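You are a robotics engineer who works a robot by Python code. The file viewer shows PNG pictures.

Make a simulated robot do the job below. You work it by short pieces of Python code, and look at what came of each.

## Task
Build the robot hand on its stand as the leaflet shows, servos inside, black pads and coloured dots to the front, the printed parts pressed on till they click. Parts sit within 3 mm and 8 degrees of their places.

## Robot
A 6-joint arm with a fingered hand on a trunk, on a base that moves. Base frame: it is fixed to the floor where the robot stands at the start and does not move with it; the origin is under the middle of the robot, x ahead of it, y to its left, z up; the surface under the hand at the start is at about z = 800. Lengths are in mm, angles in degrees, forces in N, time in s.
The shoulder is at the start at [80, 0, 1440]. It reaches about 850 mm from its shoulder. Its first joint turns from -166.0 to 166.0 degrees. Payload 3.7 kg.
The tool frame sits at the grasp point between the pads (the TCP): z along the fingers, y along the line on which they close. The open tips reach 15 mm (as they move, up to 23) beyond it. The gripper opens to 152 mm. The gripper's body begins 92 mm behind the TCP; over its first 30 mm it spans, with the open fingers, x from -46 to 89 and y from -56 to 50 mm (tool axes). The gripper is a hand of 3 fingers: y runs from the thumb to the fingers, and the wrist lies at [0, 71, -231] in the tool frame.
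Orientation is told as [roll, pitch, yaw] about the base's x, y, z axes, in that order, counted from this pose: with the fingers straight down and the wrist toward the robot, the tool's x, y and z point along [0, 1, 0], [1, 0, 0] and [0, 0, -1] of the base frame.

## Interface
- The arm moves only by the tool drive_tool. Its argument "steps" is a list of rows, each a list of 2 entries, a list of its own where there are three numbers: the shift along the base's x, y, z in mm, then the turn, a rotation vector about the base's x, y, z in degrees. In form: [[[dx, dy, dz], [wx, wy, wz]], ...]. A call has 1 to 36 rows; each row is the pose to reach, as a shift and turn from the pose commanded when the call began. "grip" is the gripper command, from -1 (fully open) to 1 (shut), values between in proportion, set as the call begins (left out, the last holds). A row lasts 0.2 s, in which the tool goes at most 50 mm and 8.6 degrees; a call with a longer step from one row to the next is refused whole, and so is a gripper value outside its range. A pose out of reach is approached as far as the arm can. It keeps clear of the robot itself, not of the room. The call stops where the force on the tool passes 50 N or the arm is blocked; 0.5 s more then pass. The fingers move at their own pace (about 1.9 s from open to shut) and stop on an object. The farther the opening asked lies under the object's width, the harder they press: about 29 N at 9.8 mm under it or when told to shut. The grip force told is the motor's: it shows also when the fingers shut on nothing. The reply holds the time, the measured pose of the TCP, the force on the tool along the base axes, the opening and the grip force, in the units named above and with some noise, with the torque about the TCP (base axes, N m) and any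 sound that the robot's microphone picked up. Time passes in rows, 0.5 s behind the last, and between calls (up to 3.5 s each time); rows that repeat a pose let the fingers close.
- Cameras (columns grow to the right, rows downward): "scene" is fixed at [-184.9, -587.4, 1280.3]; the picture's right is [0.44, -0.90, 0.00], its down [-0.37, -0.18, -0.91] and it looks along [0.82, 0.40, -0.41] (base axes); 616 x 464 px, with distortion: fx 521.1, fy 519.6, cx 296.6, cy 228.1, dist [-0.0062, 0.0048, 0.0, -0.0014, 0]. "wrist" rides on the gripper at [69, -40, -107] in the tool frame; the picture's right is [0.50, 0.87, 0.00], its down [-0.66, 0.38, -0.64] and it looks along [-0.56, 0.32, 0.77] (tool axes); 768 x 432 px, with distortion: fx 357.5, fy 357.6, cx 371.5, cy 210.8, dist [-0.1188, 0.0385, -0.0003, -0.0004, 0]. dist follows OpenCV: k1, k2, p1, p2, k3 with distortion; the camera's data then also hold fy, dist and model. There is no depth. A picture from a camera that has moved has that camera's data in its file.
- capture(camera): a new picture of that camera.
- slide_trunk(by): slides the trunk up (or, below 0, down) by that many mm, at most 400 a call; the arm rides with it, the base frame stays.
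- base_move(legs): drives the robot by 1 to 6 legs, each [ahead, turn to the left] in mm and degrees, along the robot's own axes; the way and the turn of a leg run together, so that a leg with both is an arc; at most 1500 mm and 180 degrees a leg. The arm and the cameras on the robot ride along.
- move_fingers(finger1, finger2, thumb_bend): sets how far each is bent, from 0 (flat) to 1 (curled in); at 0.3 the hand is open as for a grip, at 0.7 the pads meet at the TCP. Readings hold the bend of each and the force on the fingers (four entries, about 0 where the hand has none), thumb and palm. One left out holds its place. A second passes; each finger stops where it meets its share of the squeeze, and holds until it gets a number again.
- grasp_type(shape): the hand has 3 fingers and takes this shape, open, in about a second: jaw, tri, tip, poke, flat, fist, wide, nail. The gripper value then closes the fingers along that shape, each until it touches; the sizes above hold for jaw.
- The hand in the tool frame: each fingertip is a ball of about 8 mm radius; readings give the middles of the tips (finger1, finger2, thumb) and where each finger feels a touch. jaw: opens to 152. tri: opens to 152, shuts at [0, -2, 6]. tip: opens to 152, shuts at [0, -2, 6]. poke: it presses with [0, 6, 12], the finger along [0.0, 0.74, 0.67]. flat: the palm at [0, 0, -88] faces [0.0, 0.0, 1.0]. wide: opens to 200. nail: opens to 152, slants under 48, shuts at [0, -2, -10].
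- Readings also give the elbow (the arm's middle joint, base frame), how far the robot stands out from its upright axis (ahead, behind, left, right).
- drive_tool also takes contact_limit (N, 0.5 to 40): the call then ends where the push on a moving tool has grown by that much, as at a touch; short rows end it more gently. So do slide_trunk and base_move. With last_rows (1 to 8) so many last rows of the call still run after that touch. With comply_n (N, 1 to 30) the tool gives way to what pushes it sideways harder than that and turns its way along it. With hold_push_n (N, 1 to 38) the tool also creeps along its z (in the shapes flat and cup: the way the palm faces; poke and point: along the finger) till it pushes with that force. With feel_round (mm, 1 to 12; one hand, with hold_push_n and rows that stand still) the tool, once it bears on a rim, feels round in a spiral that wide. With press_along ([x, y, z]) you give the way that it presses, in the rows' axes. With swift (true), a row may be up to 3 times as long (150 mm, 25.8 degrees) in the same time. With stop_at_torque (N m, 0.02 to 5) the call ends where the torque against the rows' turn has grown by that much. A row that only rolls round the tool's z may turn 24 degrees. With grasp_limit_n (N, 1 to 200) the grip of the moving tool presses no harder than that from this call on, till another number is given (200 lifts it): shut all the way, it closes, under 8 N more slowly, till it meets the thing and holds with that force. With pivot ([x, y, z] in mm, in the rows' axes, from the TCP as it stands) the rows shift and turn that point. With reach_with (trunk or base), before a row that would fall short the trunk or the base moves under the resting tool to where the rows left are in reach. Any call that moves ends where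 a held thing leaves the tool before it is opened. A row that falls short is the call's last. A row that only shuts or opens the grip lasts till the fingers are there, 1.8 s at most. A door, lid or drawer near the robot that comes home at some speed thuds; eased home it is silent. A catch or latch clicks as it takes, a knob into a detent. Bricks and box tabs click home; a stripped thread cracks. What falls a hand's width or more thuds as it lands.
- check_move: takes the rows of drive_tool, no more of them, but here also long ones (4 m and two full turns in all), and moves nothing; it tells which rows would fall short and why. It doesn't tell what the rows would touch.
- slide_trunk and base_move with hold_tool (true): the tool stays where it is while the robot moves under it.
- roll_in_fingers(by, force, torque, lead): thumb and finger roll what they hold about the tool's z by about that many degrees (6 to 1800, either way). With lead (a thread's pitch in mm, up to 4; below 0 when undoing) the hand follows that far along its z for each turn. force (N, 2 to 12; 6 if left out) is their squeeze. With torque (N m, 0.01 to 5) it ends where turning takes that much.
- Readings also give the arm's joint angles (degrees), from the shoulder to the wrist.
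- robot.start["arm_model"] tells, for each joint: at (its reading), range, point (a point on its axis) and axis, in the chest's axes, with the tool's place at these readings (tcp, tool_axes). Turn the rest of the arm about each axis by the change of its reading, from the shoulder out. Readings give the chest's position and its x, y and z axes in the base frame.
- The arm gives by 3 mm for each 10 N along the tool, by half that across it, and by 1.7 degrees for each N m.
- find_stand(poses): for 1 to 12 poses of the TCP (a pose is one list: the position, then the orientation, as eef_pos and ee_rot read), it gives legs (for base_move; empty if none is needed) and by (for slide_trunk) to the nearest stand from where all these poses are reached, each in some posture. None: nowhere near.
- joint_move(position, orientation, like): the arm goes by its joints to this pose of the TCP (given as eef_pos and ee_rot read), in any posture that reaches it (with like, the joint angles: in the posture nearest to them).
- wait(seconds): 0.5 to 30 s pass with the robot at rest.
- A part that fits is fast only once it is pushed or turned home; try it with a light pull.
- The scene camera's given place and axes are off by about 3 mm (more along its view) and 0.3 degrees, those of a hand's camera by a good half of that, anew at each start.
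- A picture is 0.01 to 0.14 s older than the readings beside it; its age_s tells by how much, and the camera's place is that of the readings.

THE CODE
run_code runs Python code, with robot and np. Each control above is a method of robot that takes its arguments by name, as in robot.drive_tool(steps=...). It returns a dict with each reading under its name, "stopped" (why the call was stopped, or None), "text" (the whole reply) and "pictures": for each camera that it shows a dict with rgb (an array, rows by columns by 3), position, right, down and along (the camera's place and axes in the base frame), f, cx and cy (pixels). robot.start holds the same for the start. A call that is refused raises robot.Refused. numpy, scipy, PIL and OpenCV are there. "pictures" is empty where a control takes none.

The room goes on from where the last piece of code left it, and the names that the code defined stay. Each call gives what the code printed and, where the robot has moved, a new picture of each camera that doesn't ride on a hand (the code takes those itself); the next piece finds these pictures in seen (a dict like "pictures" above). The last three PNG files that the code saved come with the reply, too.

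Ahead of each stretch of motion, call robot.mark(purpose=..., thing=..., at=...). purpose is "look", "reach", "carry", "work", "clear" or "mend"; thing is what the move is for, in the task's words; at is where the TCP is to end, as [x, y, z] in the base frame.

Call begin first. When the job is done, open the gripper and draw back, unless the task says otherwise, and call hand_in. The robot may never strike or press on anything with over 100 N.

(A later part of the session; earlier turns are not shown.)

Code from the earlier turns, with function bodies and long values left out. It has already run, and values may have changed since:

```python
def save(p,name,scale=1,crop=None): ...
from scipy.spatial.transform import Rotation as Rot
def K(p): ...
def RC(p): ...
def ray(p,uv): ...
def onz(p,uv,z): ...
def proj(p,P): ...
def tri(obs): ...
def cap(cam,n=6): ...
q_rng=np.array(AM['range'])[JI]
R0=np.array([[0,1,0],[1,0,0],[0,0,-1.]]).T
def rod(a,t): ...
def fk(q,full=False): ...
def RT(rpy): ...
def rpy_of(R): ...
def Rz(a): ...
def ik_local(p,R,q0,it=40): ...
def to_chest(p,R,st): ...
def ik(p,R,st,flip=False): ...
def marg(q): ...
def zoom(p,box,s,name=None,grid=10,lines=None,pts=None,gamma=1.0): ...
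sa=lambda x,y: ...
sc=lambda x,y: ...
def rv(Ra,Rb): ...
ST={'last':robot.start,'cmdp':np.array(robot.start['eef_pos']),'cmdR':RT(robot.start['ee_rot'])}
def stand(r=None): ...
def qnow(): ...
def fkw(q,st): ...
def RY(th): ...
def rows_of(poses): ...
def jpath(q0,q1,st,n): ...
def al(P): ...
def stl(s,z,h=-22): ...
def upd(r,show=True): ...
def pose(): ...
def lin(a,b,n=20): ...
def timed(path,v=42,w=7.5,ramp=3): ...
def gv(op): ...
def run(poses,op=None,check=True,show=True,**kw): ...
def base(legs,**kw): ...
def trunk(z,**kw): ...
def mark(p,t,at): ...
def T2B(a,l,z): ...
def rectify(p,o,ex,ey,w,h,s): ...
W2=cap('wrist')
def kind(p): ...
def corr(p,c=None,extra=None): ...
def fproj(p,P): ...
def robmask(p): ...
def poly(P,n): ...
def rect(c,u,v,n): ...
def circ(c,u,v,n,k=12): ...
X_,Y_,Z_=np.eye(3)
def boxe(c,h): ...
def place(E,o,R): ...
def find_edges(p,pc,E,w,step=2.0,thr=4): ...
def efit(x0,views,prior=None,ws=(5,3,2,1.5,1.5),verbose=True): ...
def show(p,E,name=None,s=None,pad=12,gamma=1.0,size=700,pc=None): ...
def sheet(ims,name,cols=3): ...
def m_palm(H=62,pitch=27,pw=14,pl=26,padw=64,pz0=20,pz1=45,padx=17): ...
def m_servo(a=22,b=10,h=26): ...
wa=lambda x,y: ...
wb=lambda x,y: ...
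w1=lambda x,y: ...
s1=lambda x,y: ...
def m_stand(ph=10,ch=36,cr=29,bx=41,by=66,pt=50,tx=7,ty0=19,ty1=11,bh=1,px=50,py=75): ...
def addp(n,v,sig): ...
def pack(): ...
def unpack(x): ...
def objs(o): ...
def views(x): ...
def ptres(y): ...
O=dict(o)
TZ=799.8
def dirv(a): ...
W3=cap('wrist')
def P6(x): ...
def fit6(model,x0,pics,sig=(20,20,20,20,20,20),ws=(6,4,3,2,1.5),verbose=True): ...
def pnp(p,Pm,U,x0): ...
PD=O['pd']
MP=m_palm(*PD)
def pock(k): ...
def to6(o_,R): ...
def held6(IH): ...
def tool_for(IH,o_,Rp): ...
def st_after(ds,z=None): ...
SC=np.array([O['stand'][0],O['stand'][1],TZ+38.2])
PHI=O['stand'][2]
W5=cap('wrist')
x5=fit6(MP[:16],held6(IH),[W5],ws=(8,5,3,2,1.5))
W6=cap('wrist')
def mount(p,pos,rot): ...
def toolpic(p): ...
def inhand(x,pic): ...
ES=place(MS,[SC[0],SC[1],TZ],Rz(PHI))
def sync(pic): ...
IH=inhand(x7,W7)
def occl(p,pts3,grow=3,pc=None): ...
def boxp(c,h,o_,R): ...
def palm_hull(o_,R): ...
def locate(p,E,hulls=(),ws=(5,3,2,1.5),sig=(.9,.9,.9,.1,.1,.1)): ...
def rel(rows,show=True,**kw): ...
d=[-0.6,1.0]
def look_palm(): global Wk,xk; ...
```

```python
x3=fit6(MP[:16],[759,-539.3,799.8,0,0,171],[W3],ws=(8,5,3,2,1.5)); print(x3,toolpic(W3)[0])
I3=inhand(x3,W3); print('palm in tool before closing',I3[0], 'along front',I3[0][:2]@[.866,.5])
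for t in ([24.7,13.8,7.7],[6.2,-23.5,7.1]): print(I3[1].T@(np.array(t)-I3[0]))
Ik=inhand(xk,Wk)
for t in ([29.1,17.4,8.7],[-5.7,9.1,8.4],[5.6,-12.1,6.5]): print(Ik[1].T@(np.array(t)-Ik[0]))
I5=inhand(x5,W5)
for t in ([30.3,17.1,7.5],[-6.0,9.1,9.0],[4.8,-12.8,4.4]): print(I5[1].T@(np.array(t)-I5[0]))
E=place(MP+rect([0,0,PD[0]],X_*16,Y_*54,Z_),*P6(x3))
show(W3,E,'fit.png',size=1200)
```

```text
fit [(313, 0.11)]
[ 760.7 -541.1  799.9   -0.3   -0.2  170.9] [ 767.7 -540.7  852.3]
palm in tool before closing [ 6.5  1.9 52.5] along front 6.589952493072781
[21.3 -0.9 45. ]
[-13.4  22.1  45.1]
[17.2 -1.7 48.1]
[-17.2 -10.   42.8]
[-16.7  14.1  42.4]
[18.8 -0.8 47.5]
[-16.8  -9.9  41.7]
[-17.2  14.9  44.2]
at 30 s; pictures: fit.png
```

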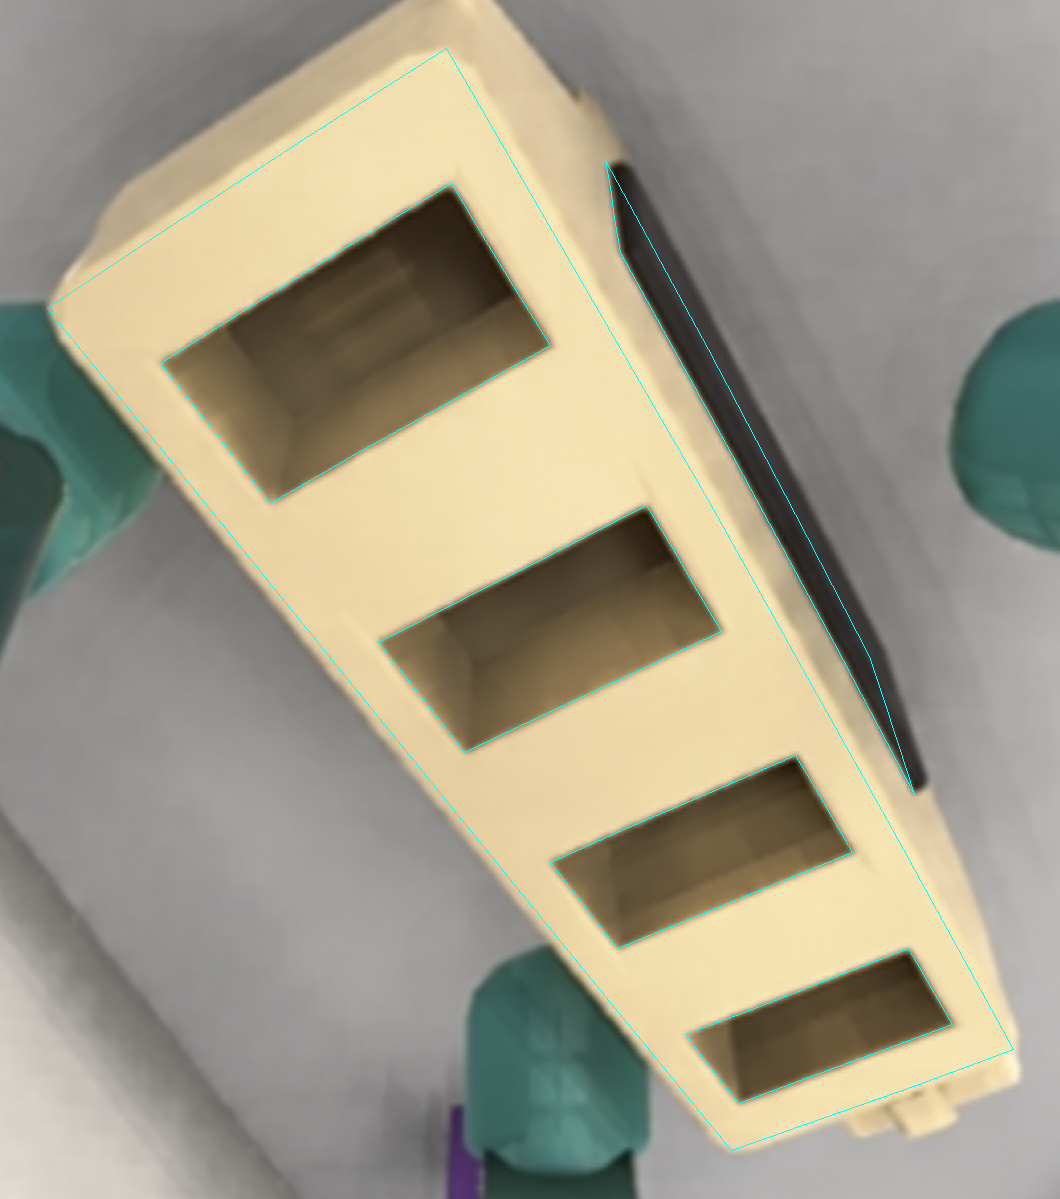

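```python
B0=np.array(stand()[:2]);H0=stand()[2]
def sts(s,z): d=dirv(H0); return (B0[0]+s*d[0],B0[1]+s*d[1],H0,z)
def s_now(): return float((np.array(stand()[:2])-B0)@dirv(H0)[:2])
def ik2(p,R,st):
    pc,Rc=to_chest(p,R,st); w=pc+Rc@[0,71,-231]; v=w-[80,0,0]; r=np.hypot(v[0],v[1]); d=np.hypot(r,v[2]); L1,L2=343.,264.
    if d>L1+L2-1 or d<130: return None
    up=np.degrees(np.arctan2(v[2],r)-np.arccos((L1*L1+d*d-L2*L2)/(2*L1*d))); el=180-np.degrees(np.arccos((L1*L1+L2*L2-d*d)/(2*L1*L2)))
    az=np.degrees(np.arctan2(v[1],v[0])); q=np.array([-az,up+84.1,el+13.5,0,0,0])
    fa=up+el; F=np.array([np.cos(np.radians(fa))*np.cos(np.radians(az)),np.cos(np.radians(fa))*np.sin(np.radians(az)),np.sin(np.radians(fa))])
    A=Rc@[0,-.6428,.766]; q[4]=-np.degrees(np.arccos(F@A))
    th=-Rc[:,1]; psi=(np.degrees(np.arctan2(th[1],th[0]))-az+180)%360-180
    q[3]=30*np.sign(psi); q[5]=np.sign(psi)*(180-abs(psi))
    q,e=ik_local(pc,Rc,q,15); q=(q+180)%360-180
    return q if e<1 and q[4]<0 else None
def mg(q):
    if q is None: return -99
    m=np.minimum(q-q_rng[:,0],q_rng[:,1]-q); m[2]=min(m[2],q[2]-22); m[1]=min(m[1],q[1]+18)
    return m.min()
SS=np.arange(-50,351,50);ZS=[1479,1430,1383,1340,1300,1250]
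def mmap(poses): return np.array([[min(mg(ik2(p,R,sts(s,z))) for p,R in poses) for s in SS] for z in ZS])
def pm(*ms):
    print('     '+' | '.join(' '.join('%3d'%s for s in SS) for m in ms))
    for i,z in enumerate(ZS): print(z,' | '.join(' '.join('%3d'%v if v>0 else '  .' for v in m[i]) for m in ms))
def vp(xy,z,th,h=45): return [(np.array([xy[0],xy[1],z]),RY(th)),(np.array([xy[0],xy[1],z+h]),RY(th))]
print('place -110,-50,10,70'); pm(*[mmap(vp(SC,918,t,35)) for t in(-110,-50,10,70)])
print('sv4 -151.8 -91.8 -31.8 28'); pm(*[mmap(vp(O['sv4'],828,t)) for t in(-151.8,-91.8,-31.8,28.2)])
print('sv3 -164.4 -104.4 -44.4 15.6'); pm(*[mmap(vp(O['sv3'],828,t)) for t in(-164.4,-104.4,-44.4,15.6)])
print('sv1 -125.2 -65.2 -5.2 54.8'); pm(*[mmap(vp(O['sv1'],828,t)) for t in(-125.2,-65.2,-5.2,54.8)])
print('sv2 -92.7 -32.7 27.3'); pm(*[mmap(vp(O['sv2'],828,t)) for t in(-92.7,-32.7,27.3)])
# finger shape
def intool(p,uv,n,d):
    pc=corr(p);tp,tR=toolpic(p); o_=tR.T@(pc['position']-tp); r=tR.T@ray(pc,uv)[0]; n=np.array(n); return o_+r*(d-o_@n)/(r@n)
print('thumb knuckle shut',intool(W6,(193,172),[1,0,0],11),'dip',intool(W6,(308,162),[1,0,0],10),'open79',intool(W3,(113,163),[1,0,0],11),intool(W3,(226,123),[1,0,0],10))
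print('outer',[intool(W6,u,[1,0,0],0) for u in((140,200),(85,405))],[intool(W3,u,[1,0,0],0) for u in((57,200),(66,405))])
print('table back',al(onz(corr(W2),[(205,20),(270,125),(330,240)],799.8)))
zoom(W2,(180,0,420,300),4,'fit.png',gamma=1.6)
```

```text
place -110,-50,10,70
     -50   0  50 100 150 200 250 300 350 | -50   0  50 100 150 200 250 300 350 | -50   0  50 100 150 200 250 300 350 | -50   0  50 100 150 200 250 300 350
1479  11   9   3   .   .   .   .   .   . |  37  32  24  16   9   1   .   .   . |  21  18  16  13   5   .   .   .   . |  23  17  14  12  11   6   .   .   .
1430   8   1   .   .   .   .   .   .   . |  33  31  25  17  10   3   .   .   . |  18  15  13  12   6   .   .   .   . |  15  10   6   4   3   3   .   .   .
1383   1   .   .   .   .   .   .   .   . |  28  23  18  15  12   5   .   .   . |  15  13  11   9   7   0   .   .   . |   8   3   0   .   .   .   .   .   .
1340   .   .   .   .   .   .   .   .   . |  21  15  10   6   3   .   .   .   . |  13  10   8   6   4   .   .   .   . |   2   .   .   .   .   .   .   .   .
1300   .   .   .   .   .   .   .   .   . |  15   9   3   .   .   .   .   .   . |  10   8   6   3   0   .   .   .   . |   .   .   .   .   .   .   .   .   .
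1250   .   .   .   .   .   .   .   .   . |   7   1   .   .   .   .   .   .   . |   8   3   .   .   .   .   .   .   . |   .   .   .   .   .   .   .   .   .
sv4 -151.8 -91.8 -31.8 28
     -50   0  50 100 150 200 250 300 350 | -50   0  50 100 150 200 250 300 350 | -50   0  50 100 150 200 250 300 350 | -50   0  50 100 150 200 250 300 350
1479   .   .  25  25  21  15  10   6   3 |  14  32  24  17  12   5   .   1   1 |  18  32  25  20  15  12  10  10  12 |   .   .  22  16  10   5   0   .   .
1430   .  18  16  16  18  15  10   5   3 |  36  31  24  17  11   3   .   0   1 |  26  29  25  19  15  12  10  10  11 |   2  19  13   7   1   .   .   .   .
1383  14  10   8   9  10  14  10   5   3 |  33  28  23  17  10   2   .   1   1 |  22  25  25  19  15  12  10  10   3 |  18  11   5   0   .   .   .   .   .
1340   6   3   2   2   4   6  11   6   4 |  29  25  20  15   8   0   .   1   2 |  19  22  25  20  16  13   9   3   . |  11   5   .   .   .   .   .   .   .
1300   1   .   .   .   .   0   3   8   6 |  26  21  17  12   6   .   .   3   4 |  17  19  21  17  13   8   2   .   . |   6   .   .   .   .   .   .   .   .
1250   .   .   .   .   .   .   .   .   1 |  19  16  13   9   4   .   .   .   . |  14  15  12   7   3   .   .   .   . |   .   .   .   .   .   .   .   .   .
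sv3 -164.4 -104.4 -44.4 15.6
     -50   0  50 100 150 200 250 300 350 | -50   0  50 100 150 200 250 300 350 | -50   0  50 100 150 200 250 300 350 | -50   0  50 100 150 200 250 300 350
1479   .   .   .   .   .   .   2  25  26 |   .   .   .   .   .  23  30  24  18 |   .   .   .   .   6  27  29  25  21 |   .   .   .   .   .   .   8  21  16
1430   .   .   .   .   .   6  16  16  17 |   .   .   .   .  25  36  29  23  18 |   .   .   .  11  19  23  28  24  20 |   .   .   .   .   .  19  18  12   7
1383   .   .   .   .   .  10   8   8  10 |   .   .   .  22  40  34  29  23  16 |   .   .   4  13  16  20  24  24  20 |   .   .   .   .  21  17  10   5   .
1340   .   .   .   .   7   3   2   2   3 |   .   .   7  35  34  30  25  19  13 |   .   .   8  10  13  17  21  25  21 |   .   .   .  15  17  10   4   .   .
1300   .   .   .   .   1   .   .   .   . |   .   .  23  32  28  25  22  16  11 |   .   5   7   9  11  14  18  21  17 |   .   .   .  18  11   4   .   .   .
1250   .   .   .   0   .   .   .   .   . |   .   .  30  24  20  17  14  13   7 |   .   4   5   7   9  12  15  11   7 |   .   .  17  12   4   .   .   .   .
sv1 -125.2 -65.2 -5.2 54.8
     -50   0  50 100 150 200 250 300 350 | -50   0  50 100 150 200 250 300 350 | -50   0  50 100 150 200 250 300 350 | -50   0  50 100 150 200 250 300 350
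1479   .   .   .   .   .   .   .   .  16 |   .   .   .   .   .   .  16  30  21 |   .   .   .   .   .   .  23  22  19 |   .   .   .   .   .   .   .  19  26
1430   .   .   .   .   .   .   .  12   7 |   .   .   .   .   .  11  37  29  21 |   .   .   .   .   .  21  19  18  18 |   .   .   .   .   .   .  16  22  18
1383   .   .   .   .   .   .  10   4   . |   .   .   .   .   .  32  38  29  21 |   .   .   .   .  10  17  16  15  15 |   .   .   .   .   .   .  20  14  10
1340   .   .   .   .   .   .   3   .   . |   .   .   .   .  19  37  32  27  22 |   .   .   .   .  16  14  13  13  13 |   .   .   .   .   .  20  13   8   4
1300   .   .   .   .   .   5   .   .   . |   .   .   .   .  31  31  25  20  17 |   .   .   .   3  14  12  11  11  10 |   .   .   .   .   .  14   7   2   .
1250   .   .   .   .   .   .   .   .   . |   .   .   .   9  31  23  17  11   7 |   .   .   .  14  12  10   9   8   7 |   .   .   .   .  16   7   1   .   .
sv2 -92.7 -32.7 27.3
     -50   0  50 100 150 200 250 300 350 | -50   0  50 100 150 200 250 300 350 | -50   0  50 100 150 200 250 300 350
1479   .   .   .   .   .   .   .   .   . |   .   .   .   .   .   .   .   .   . |   .   .   .   .   .   .   .   .   .
1430   .   .   .   .   .   .   .   .  18 |   .   .   .   .   .   .   .   .   . |   .   .   .   .   .   .   .   .  18
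1383   .   .   .   .   .   .   .   2  32 |   .   .   .   .   .   .   .   .   . |   .   .   .   .   .   .   .   6  32
1340   .   .   .   .   .   .   .  24  25 |   .   .   .   .   .   .   .   .   . |   .   .   .   .   .   .   .  26  25
1300   .   .   .   .   .   .   .  25  19 |   .   .   .   .   .   .   .   .   . |   .   .   .   .   .   .   .  26  19
1250   .   .   .   .   .   .  17  18  12 |   .   .   .   .   .   .   .   .   . |   .   .   .   .   .   .  20  19  12
thumb knuckle shut [ 11.  -53.9 -42.3] dip [ 10.  -29.  -17.8] open79 [ 11.  -67.8 -49.1] [ 10.  -54.2 -17. ]
outer [array([  0. , -62.7, -45.8]), array([ -0. , -51.4, -88. ])] [array([  0. , -75.7, -53.8]), array([  0. , -53.7, -88.5])]
table back [[ 997.4 -308.3  799.8]
 [ 992.3 -224.9  799.8]
 [ 995.7  -94.4  799.8]]
at 30 s; pictures: fit.png
```

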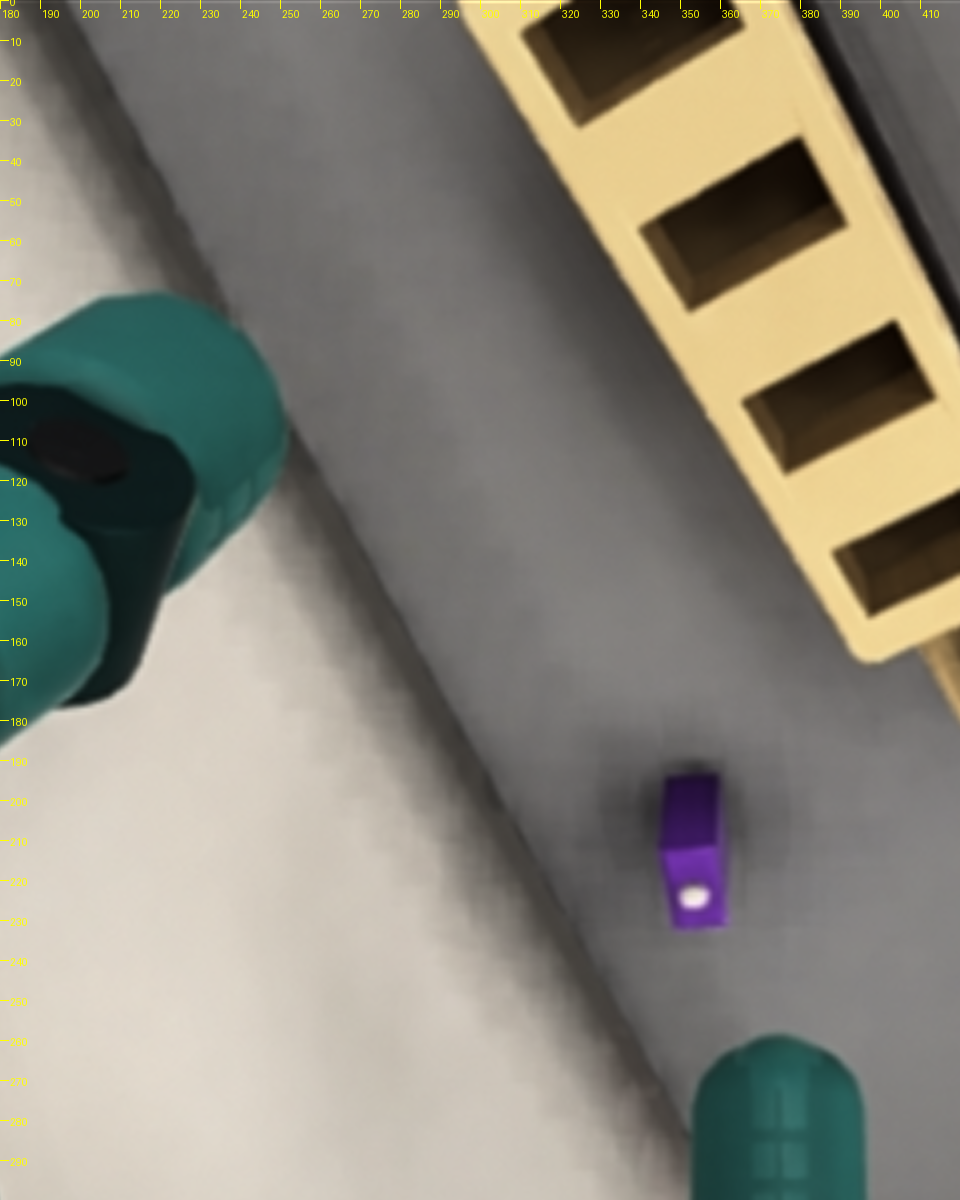

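```python
from scipy.ndimage import gaussian_filter1d, maximum_filter1d
from scipy.interpolate import splprep, splev
PARTS={'red_mid':(536,253,119,32),'blue_tip':(495,172,193,26),'or_prox':(554,176,-26,48),'green_prox':(615,51,179,48),'blue_mid':(451,4.5,18,32),'red_prox':(666,-194,-20,48),'yel_prox':(722,-246,221,52),'yel_tip':(712,-300,233,26),'green_tip':(916,-129,143,26),'green_mid':(624,-410,177,34),'yel_mid':(515,-401,220,36),'or_tip':(568,-545,-97,28),'blue_prox':(605,-622,107,42),'red_tip':(430,-515,-118,26)}
for n in('sv1','sv2','sv3','sv4'): PARTS[n]=(*O[n],27)
PARTS['bar']=(530,-271,102,32)
BUILT={'top':903.}
WALL=995.
FA=[-90,30,150]
def hand_spheres(op):
    r=op/2+8; S=[]
    for a in FA:
        d=np.array([np.cos(np.radians(a)),np.sin(np.radians(a)),0]); pr=min(70,49+.4*r); dr=r+max(4,14-.22*r)
        for rr,z,R in((r,6,9),(dr,-17,10),((dr+pr)/2,-31,10),(pr,-45,11),((pr+43)/2,-67,11),(43,-90,13)): S.append([*(d*rr)[:2],z,R])
    S+=[[0,0,-120,48],[0,22,-165,42],[0,46,-198,42],[0,71,-231,52],[75,-43,-113,22],[55,-32,-135,14]]
    return np.array(S)
def sdbox(P,lo,hi): d=np.maximum(np.array(lo)-P,P-np.array(hi)); return np.linalg.norm(np.maximum(d,0),axis=-1)+np.minimum(d.max(-1),0)
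def clearance(p,R,op,st,skip=(),q=None,held=0):
    S=hand_spheres(op)
    if held: S=np.r_[S,[[0,0,held-11,13]]]
    P=S[:,:3]@R.T+p; Rr=S[:,3]
    if q is not None:
        J=fk(q,True)[2]@Rz(st[2]).T+[st[0],st[1],st[3]]
        P=np.r_[P,np.linspace(J[2],J[4],6),np.linspace(J[1],J[2],5)]; Rr=np.r_[Rr,[60,50,42,42,42,50],[60]*5]
    T=al(P); out={'table':(T[:,2]-800-Rr).min(),'wall':(WALL-T[:,0]-Rr).min(),'cab':(sdbox(T,[535,-1200,0],[1000,-485,970])-Rr).min(),'posts':(sdbox(T,[600,-1200,0],[1000,-620,1150])-Rr).min()}
    n=np.array([-264,149])/np.hypot(264,149); dl=np.stack([(T[:,0]-651)*n[0]+(T[:,2]-800)*n[1],146-T[:,1],T[:,1]-570,T[:,2]-1068,T[:,0]-842],1)
    out['leaf']=(np.linalg.norm(np.maximum(dl,0),axis=1)+np.minimum(dl.max(1),0)-Rr).min()
    if 'built' not in skip:
        L=(P-SC)@Rz(PHI); out['built']=(np.minimum(sdbox(L,[-18,-55,-40],[18,55,BUILT['top']-SC[2]]),sdbox(L,[-12,-88,0],[12,-55,BUILT.get('thumb',893)-SC[2]]))-Rr).min()
    for k,(x,y,f,h) in PARTS.items():
        if k in skip: continue
        L=(P-[x,y,800])@Rz(f); hh=(17,55) if k=='bar' else (12,12); out[k]=(sdbox(L,[-hh[0],-hh[1],0],[hh[0],hh[1],h])-Rr).min()
    return out
def vet(path,op,st=None,skip=(),held=0,lim=25):
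    st=st or stand(); best={}; m=99; qs=[]
    for p,R in path:
        q=ik2(p,R,st); m=min(m,mg(q)); qs.append(q)
        for k,v in clearance(p,R,op,st,skip,q,held).items(): best[k]=min(best.get(k,1e9),v)
    jump=max([np.abs(a-b).max() for a,b in zip(qs,qs[1:]) if a is not None and b is not None]+[0])
    print('vet: joint margin %.0f, largest joint step %.0f,'%(m,jump),{k:round(v) for k,v in best.items() if v<lim}); return m,min(best.values()),jump
def spline(pts,n=60,r=35):
    """polyline with rounded corners"""
    pts=[np.array(p,float) for p in pts]; out=[pts[0]]
    for a,b,c in zip(pts,pts[1:],pts[2:]):
        la,lc=np.linalg.norm(a-b),np.linalg.norm(c-b); A=b+(a-b)*min(r/la,.5); C=b+(c-b)*min(r*2/lc,.5)
        out+=[(1-t)**2*A+2*t*(1-t)*b+t*t*C for t in np.linspace(0,1,10)]
    out=np.array(out+[pts[-1]]); s=np.r_[0,np.cumsum(np.linalg.norm(np.diff(out,axis=0),axis=1)+1e-9)]
    u=np.linspace(0,s[-1],n); return np.stack([np.interp(u,s,out[:,i]) for i in range(3)],1),u
def split(R):
    """tilt (rotation vector) and thumb azimuth"""
    x=to6(np.zeros(3),R@R0.T); return np.array([x[3],x[4],0]),x[5]+180
def psi_of(p,R,st):
    w=p+R@[0,71,-231]-[st[0],st[1],0]-80*dirv(st[2]); az=np.degrees(np.arctan2(w[1],w[0])); return (split(R)[1]-az)%360,az
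def travel(start,via,end,st=None,n=60,keep=(0,0),r=35):
    """TCP on a rounded path; the hand turns the way its wrist allows and leans outward where the wrist needs it"""
    st=st or stand(); P,u=spline([start[0]]+list(via)+[end[0]],n,r)
    t=np.clip((u-keep[0])/max(u[-1]-keep[0]-keep[1],1e-6),0,1)
    (w0,th0),(w1,th1)=split(start[1]),split(end[1]); (s0,az0),(s1,az1)=psi_of(*start,st),psi_of(*end,st)
    dth=(s1-s0)+((az1-az0+180)%360-180)
    Rb=[Rot.from_rotvec(np.radians(w0+(w1-w0)*x)).as_matrix()@RY(th0+dth*x) for x in t]
    def lean(i,a):
        v=P[i]-[st[0],st[1],0]-80*dirv(st[2]); ax=np.cross(v*[1,1,0],Z_); ax/=np.linalg.norm(ax); return rod(ax,np.radians(a))@Rb[i]
    need=np.zeros(n); m0=min(6,mg(ik2(*start,st))-1,mg(ik2(*end,st))-1)
    for i in range(n):
        for a in range(0,71,4):
            if mg(ik2(P[i],lean(i,a),st))>=m0: need[i]=a;break
    if need.max()>0:
        s=gaussian_filter1d(maximum_filter1d(need,9),3.5); e=np.minimum(1,np.minimum(t,1-t)/.15); need=np.maximum(need,s*e*e*(3-2*e))
    print('turn %.0f lean %.0f'%(dth,need.max()))
    return [(P[i],lean(i,need[i])) for i in range(1,n)]
FOFF={'t':0,'f2':-120,'f1':120}
def grip_pose(xy,z,single,finger,off):
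    """single: azimuth of the lone finger; off: how far the part's middle lies toward it from the TCP"""
    return np.array([xy[0],xy[1],z])-off*dirv(single),RY(single+FOFF[finger])
PALM=xk.copy(); EP=place(MP,*P6(xk))
p,R=pose(); up=(p+[0,0,45],R)
hov=grip_pose(O['sv4'],TZ+25.3+38,28.2,'f2',2)
path=travel(up,[up[0]+[-30,-40,25],hov[0]+[10,15,60]],hov); vet(path,45)
mark('clear','palm',up[0])
run([(p-[0,0,2],R)]*3+timed(lin((p,R),up),v=25),op=85)
mark('reach','servo',hov[0])
path=travel(pose(),[up[0]+[-30,-40,25],hov[0]+[10,15,60]],hov)
run(timed(path),op=44)
W9=cap('wrist'); S5=cap('scene'); save(W9,'w.png',2); print(ST['last']['fingertips'])
```

```text
turn -8 lean 0
vet: joint margin 6, largest joint step 2, {'built': 18, 'sv4': 25}
t 32.5 pos [561.3, -139.6, 937.8] rot [6.9, -9.1, 95.6] F [0.1, 0.8, 0.4] T [0.01, 0.0, -0.01] w 85.9 gf 0.1 ff [0.0, 0.1, 0.0, 0.1, 0.0, 0.1] stop None
   >> ["joints allow a turn about the tool's z of: [20.0, -60.0]"]
turn -8 lean 0
t 35.6 pos [336.8, -422.1, 864.5] rot [0.4, 0.0, 88.8] F [0.3, 1.2, 0.2] T [-0.03, -0.01, 0.01] w 44.0 gf 0.1 ff [0.0, 0.1, 0.1, 0.0, 0.0, 0.1] stop None
   >> ["joints allow a turn about the tool's z of: [80.0, -20.0]"]
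[[26.1, 15.1, 6.1], [-25.8, 14.8, 5.9], [-0.4, -31.5, 6.1]]
at 36 s; pictures: scene, w.png
```

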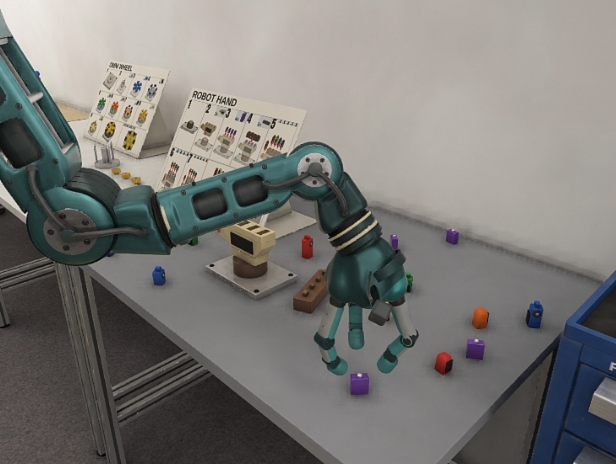

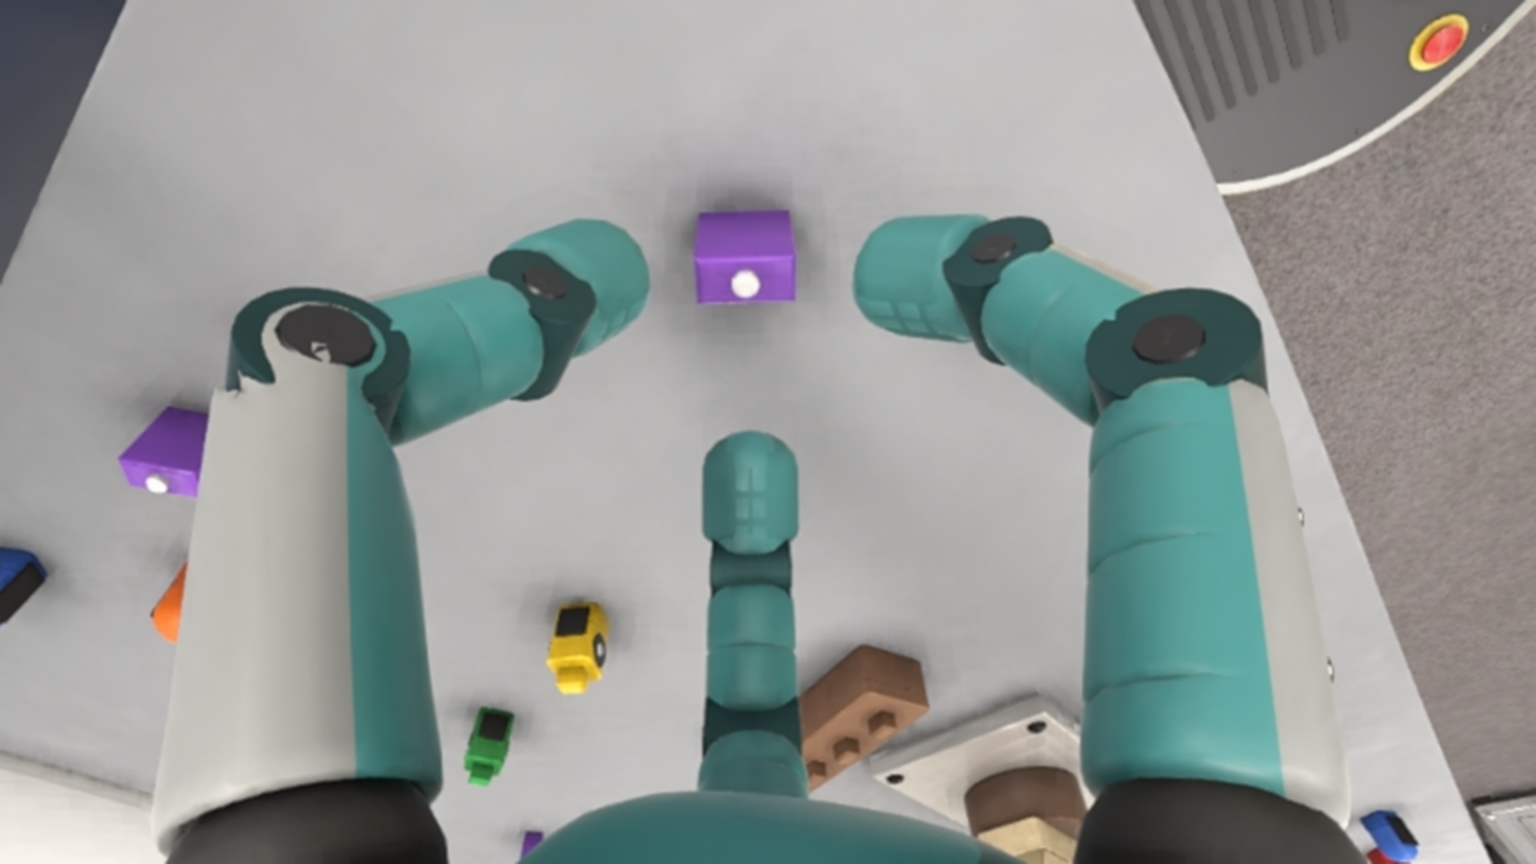

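```python
SD=O['sd']; MV=m_servo(*SD)+circ([0,0,SD[2]+2.6],X_*2.9,Y_*2.9,Z_,8)
MV=m_servo(*SD)
def fit4(model,x0,pic,zs=1.5,ws=(8,5,3,2,1.5)): return fit6(model,x0,[pic],sig=(10,10,zs,.05,.05,20),ws=ws)
xs=fit4(MV,[O['sv4'][0],O['sv4'][1],TZ,0,0,O['sv4'][2]],W9); print(xs)
show(W9,place(MV,*P6(xs)),'fit0.png')
sync(W9)
g=grip_pose(xs,xs[2]+SD[2]+1.3,xs[5]-90,'f2',2.0); print(g[0],pose()[0])
a=(g[0]+[0,0,14],g[1])
run(timed(lin(pose(),a)+lin(a,g),v=14),op=36)
r=rel([[0,0,0]]*6,op=0,grasp_limit_n=6); print(r['fingertips'],r['bend'])
W10=cap('wrist',3); save(W10,'w.png',2)
```

```text
fit [(102, 0.14)]
[ 338.5 -420.7  800.3    0.    -0.   120.3]
[ 336.8 -421.7  826.9] [ 337.3 -420.2  864.9]
t 37.2 pos [335.6, -423.3, 824.3] rot [0.0, 0.1, 90.2] F [0.6, -0.2, -0.1] T [-0.03, -0.02, 0.01] w 35.8 gf 0.0 ff [0.1, 0.1, 0.0, 0.0, 0.0, 0.0] stop None
   >> ["joints allow a turn about the tool's z of: [320.0, -20.0]"]
t 39.2 pos [335.7, -423.4, 824.5] rot [0.0, 0.1, 90.2] F [-0.3, 0.6, -0.3] T [0.02, -0.01, 0.0] w 18.1 gf 5.9 ff [4.1, 6.1, 0.1, 0.0, 4.2, 0.0] stop None
   >> ['mean force: [0.05, 0.04, 0.26]', 'touch: [[7.4, 9.2, 6.0], [-7.9, 5.4, 6.6], [-2.8, -10.9, 5.4]]', "joints allow a turn about the tool's z of: [320.0, -20.0]"]
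[[14.9, 8.0, 6.5], [-13.9, 7.4, 6.2], [0.6, -15.7, 4.9]] [0.66, 0.66, 0.65]
at 39 s; pictures: scene, fit0.png, w.png
```

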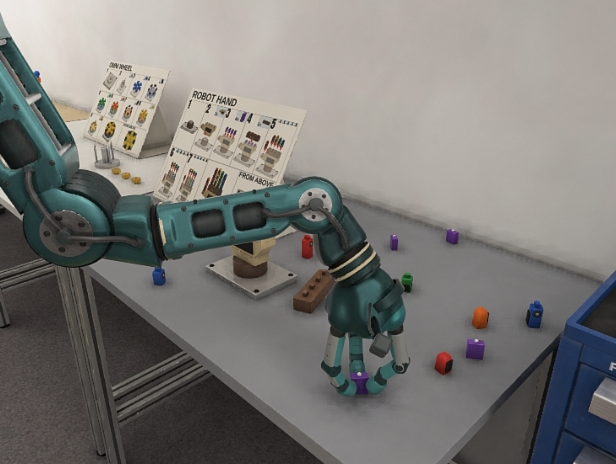

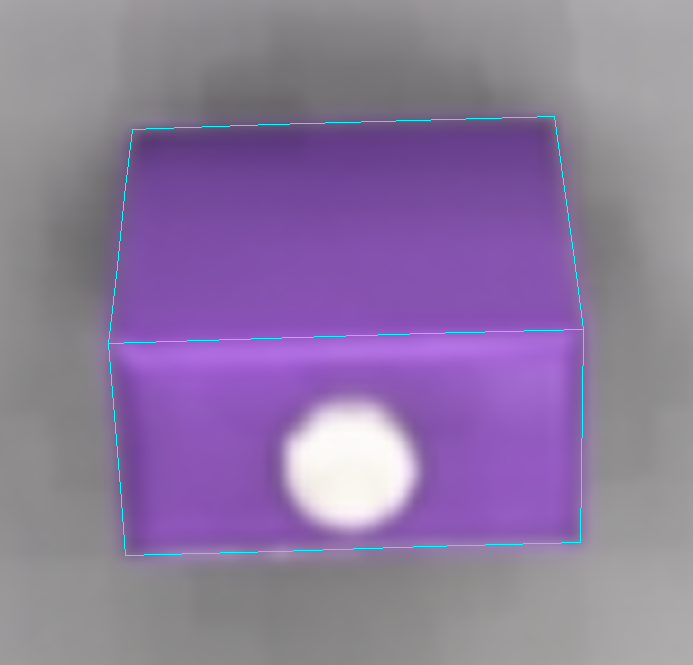

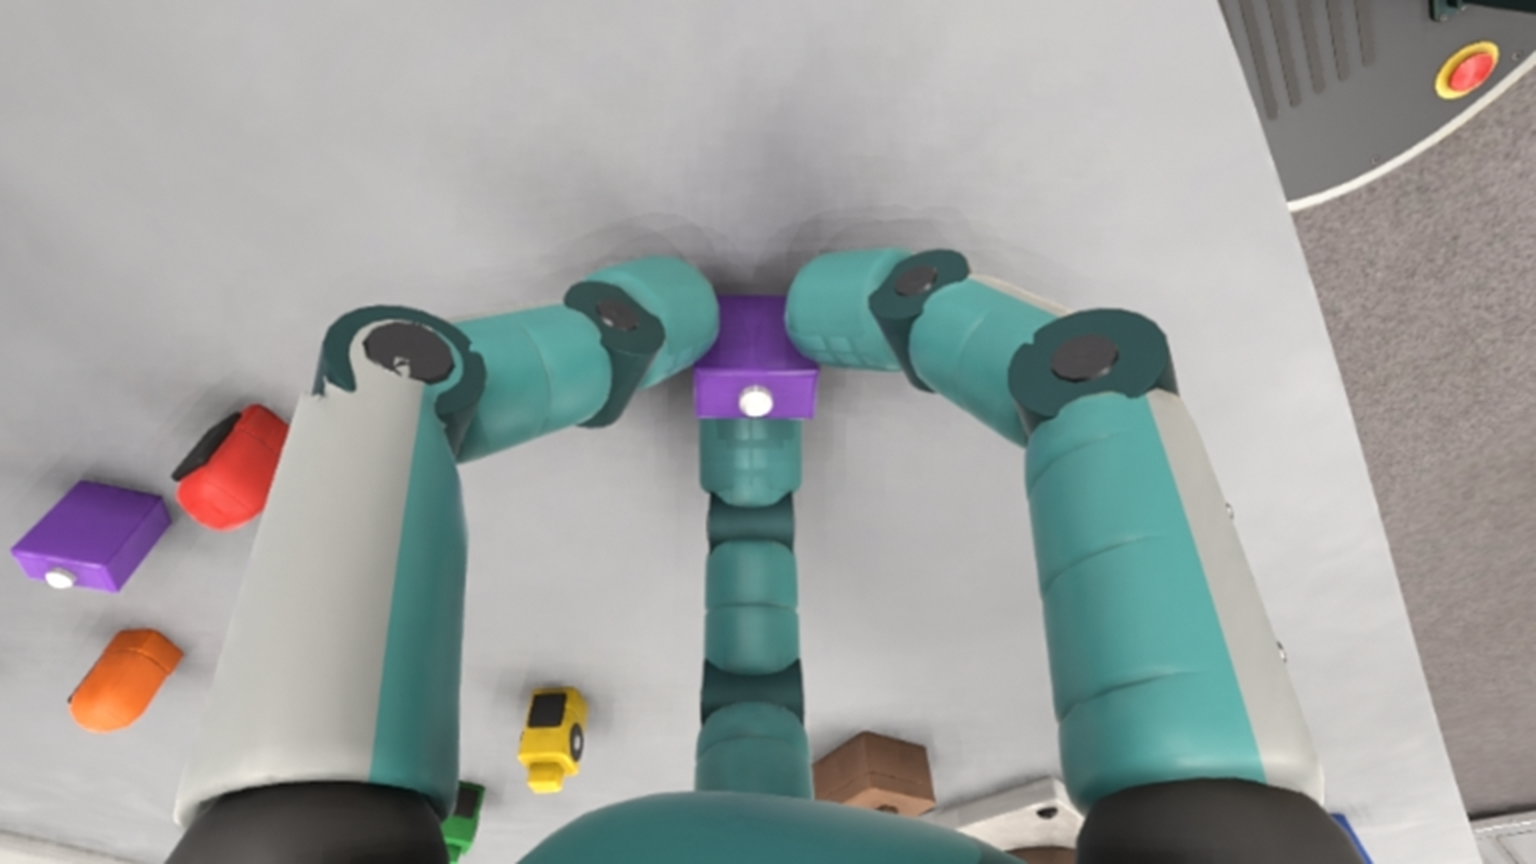

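```python
xh=fit6(MV,[xs[0],xs[1],xs[2],0,0,xs[5]],[W10],sig=(5,5,2,3,3,10),ws=(8,5,3,2,1.5)); print(xh); IH=inhand(xh,W10); print(IH[0])
im0=show(W10,place(MV,*P6(xh)))
PARTS.pop('sv4')
def pocket(k): o_,R=P6(PALM); return o_+R@[0,(k-1.5)*27,PD[0]]
print(pocket(1))
PHI=PALM[5]
hov=tool_for(IH,pocket(1)+[0,0,14],Rz(PHI)); print(hov[0],rpy_of(hov[1]))
p,R=pose()
path=travel((p,R),[p+[0,0,110],hov[0]+[-15,-25,35]],hov,keep=(20,10)); m=vet(path,18,held=25)
mark('carry','servo',hov[0]-[0,0,25])
if m[0]>3 and m[1]>0:
    run(timed(path)+[hov])
    W11=cap('wrist',3); save(W11,'w.png',2)
im0.save('fit0.png')
```

```text
fit [(59, 0.21)]
[ 339.1 -422.2  801.4   -1.6    1.3  118.9]
[-1.3  1.  23.6]
[ 554.  -117.5  903.3]
[ 553.7 -120.   940.8] [ -1.4  -1.6 131.1]
turn 41 lean 0
vet: joint margin 16, largest joint step 2, {'table': 6, 'built': 11}
t 42.9 pos [555.5, -121.0, 940.6] rot [-1.6, -1.5, 131.0] F [0.0, -0.3, -1.0] T [0.0, 0.0, 0.0] w 17.1 gf 5.6 ff [4.1, 6.4, 0.0, 0.1, 3.8, 0.0] stop None
   >> ['touch: [[7.8, 9.1, 5.5], [-8.0, 4.7, 5.7], [-3.5, -11.6, 6.1]]', "joints allow a turn about the tool's z of: [50.0, -30.0]"]
at 43 s; pictures: scene, w.png, fit0.png
```

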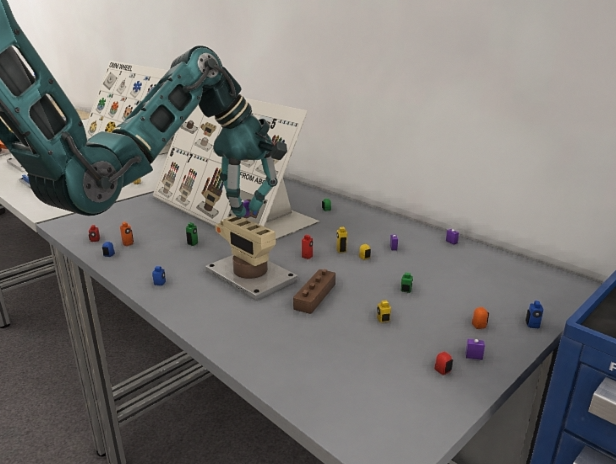

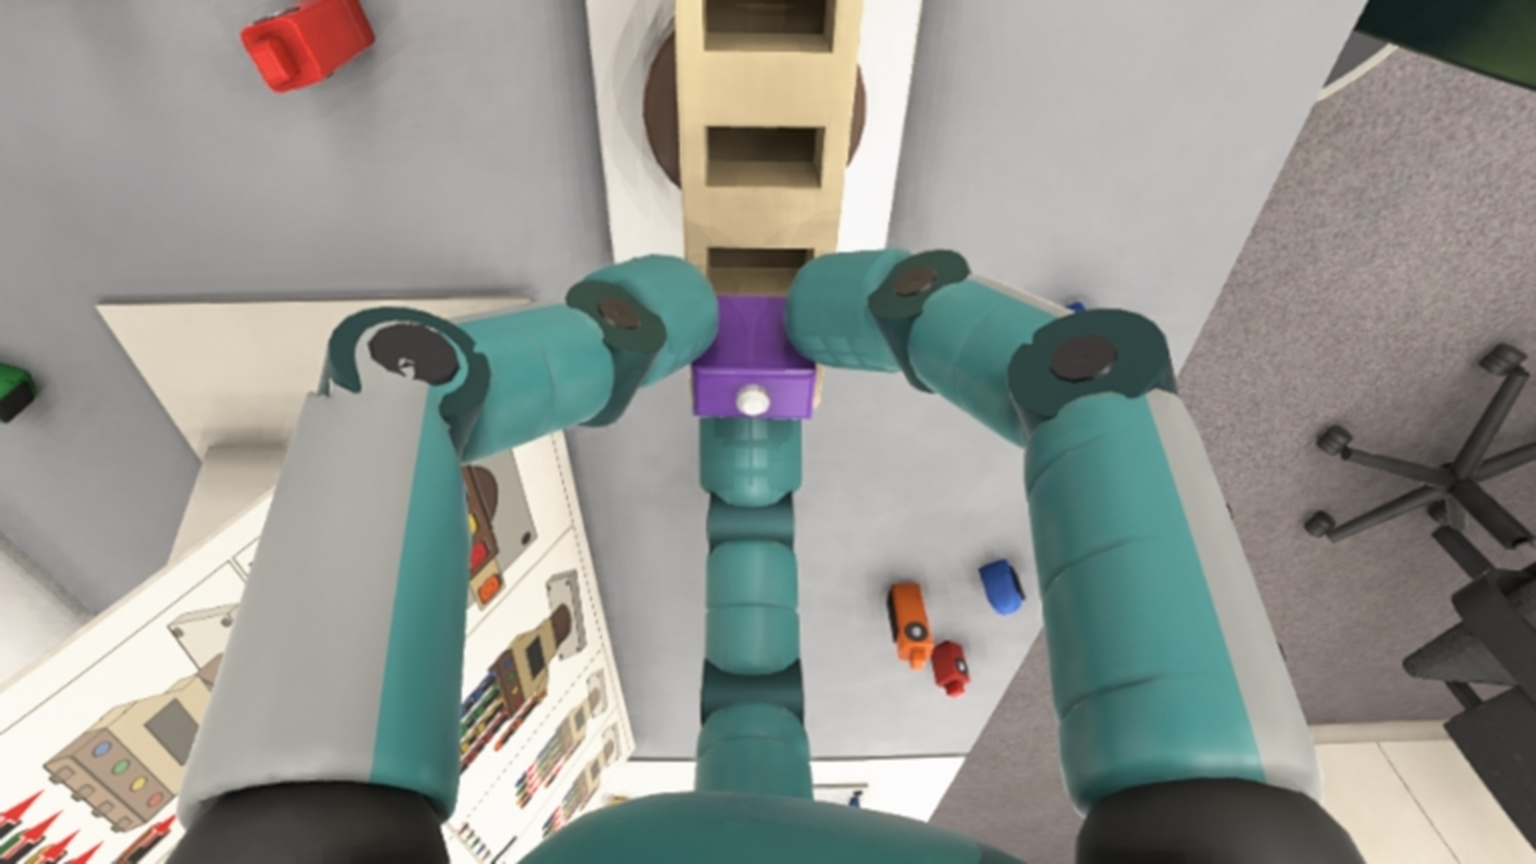

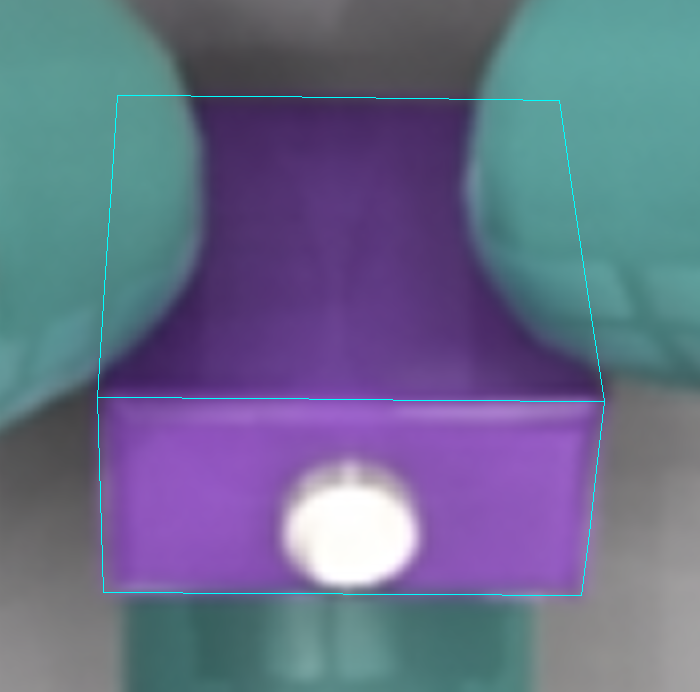

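```python
MPt=MP[:16]+rect([0,0,PD[0]],X_*17,Y_*54.5,Z_)[0::1]
EP=place(MP[:16],*P6(PALM))
def hull_of(c,h,x): return boxp(c,h,*P6(x))
def measure(model,hbox,Eref,IH,sig=(5,5,2,2,2,5),name='fit.png',extra_h=(),use_scene=True):
    global Wm,Sm
    W=cap('wrist',3);Sm=cap('scene',8); sync(W); x0=held6(IH)
    xx=fit6(model,x0,[W],sig=sig,ws=(5,3,2,1.5))
    Wm=locate(W,Eref,[hull_of(*hbox,xx)]+list(extra_h)); I=inhand(xx,W); sync(Wm); x0=held6(I)
    x1=fit6(model,x0,[Wm],sig=sig,ws=(2,1.5)); print(' wrist only',x1)
    x2=fit6(model,x1,[Wm,Sm],sig=sig,ws=(2,1.5,1.2)); print(' both',x2)
    x=x2 if use_scene else x1
    E=place(model,*P6(x)); near=Eref[np.linalg.norm(Eref[:,0]-x[:3],axis=1)<75]
    sheet([show(Wm,np.r_[E,near],size=800,pad=20),show(Sm,np.r_[E,near],size=800,pad=8)],name)
    return x,inhand(x,Wm)
HV=([0,0,12.65],[11.4,5.9,12.65])
xh,IH=measure(MV,HV,EP,IH); print(pocket(1),IH[0])
```

```text
fit [(60, 0.18)]
fit [(151, 0.15)]
 cam shift [ 0.6   1.68 -1.57  0.01 -0.   -0.06]
fit [(60, 0.18)]
 wrist only [ 556.8 -115.6  917.1    0.1    0.9  159.8]
fit [(60, 0.17), (6, 0.15)]
 both [ 556.8 -115.6  917.2    0.2    0.9  159.7]
[ 554.  -117.5  903.3] [-1.3  1.1 24.1]
at 43 s; pictures: fit.png
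```

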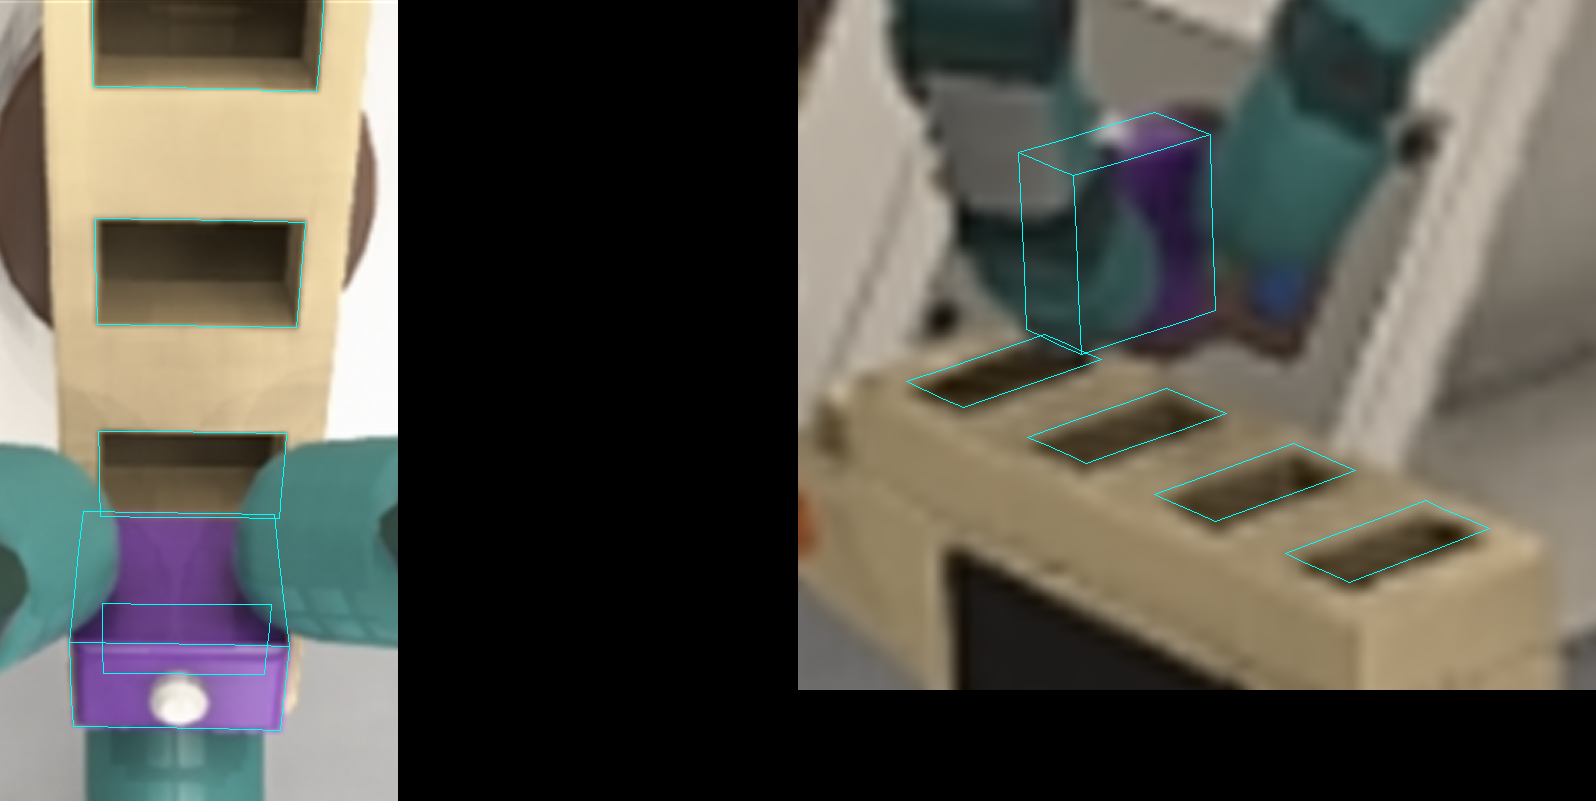

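```python
def approach(tgt,h,v=6,tilt=1.0):
    o_=np.array(tgt)+[0,0,h]; t=tool_for(IH,o_,Rz(PHI_T))
    p,R=pose()
    mid=(t[0]+[0,0,min(6,max(0,(p[2]-t[0][2])*.4))],t[1])
    return run(timed(lin((p,R),mid)+lin(mid,t),v=v,ramp=2)+[t],check=False)
PHI_T=PHI
approach(pocket(1),4)
xh,IH=measure(MV,HV,EP,IH); print(pocket(1)-xh[:3],IH[0])
```

```text
t 44.4 pos [551.2, -122.6, 930.7] rot [-1.9, -0.8, 130.9] F [0.1, -0.3, 0.4] T [-0.03, 0.02, 0.02] w 17.3 gf 5.7 ff [3.9, 6.5, 0.0, 0.0, 4.3, 0.1] stop None
   >> ['touch: [[8.0, 8.6, 6.5], [-8.1, 4.6, 6.0], [-3.0, -10.5, 6.2]]', "joints allow a turn about the tool's z of: [50.0, -30.0]"]
fit [(59, 0.05)]
fit [(175, 0.16)]
 cam shift [-0.28  1.24 -1.94  0.57 -0.01  0.01]
fit [(59, 0.06)]
 wrist only [ 553.1 -116.9  907.     1.6   -0.9  159.8]
fit [(59, 0.06), (7, 0.48)]
 both [ 553.1 -117.   907.     1.5   -1.   159.8]
[ 0.9 -0.5 -3.7] [-2.1  1.4 24.5]
at 44 s; pictures: scene, fit.png
```

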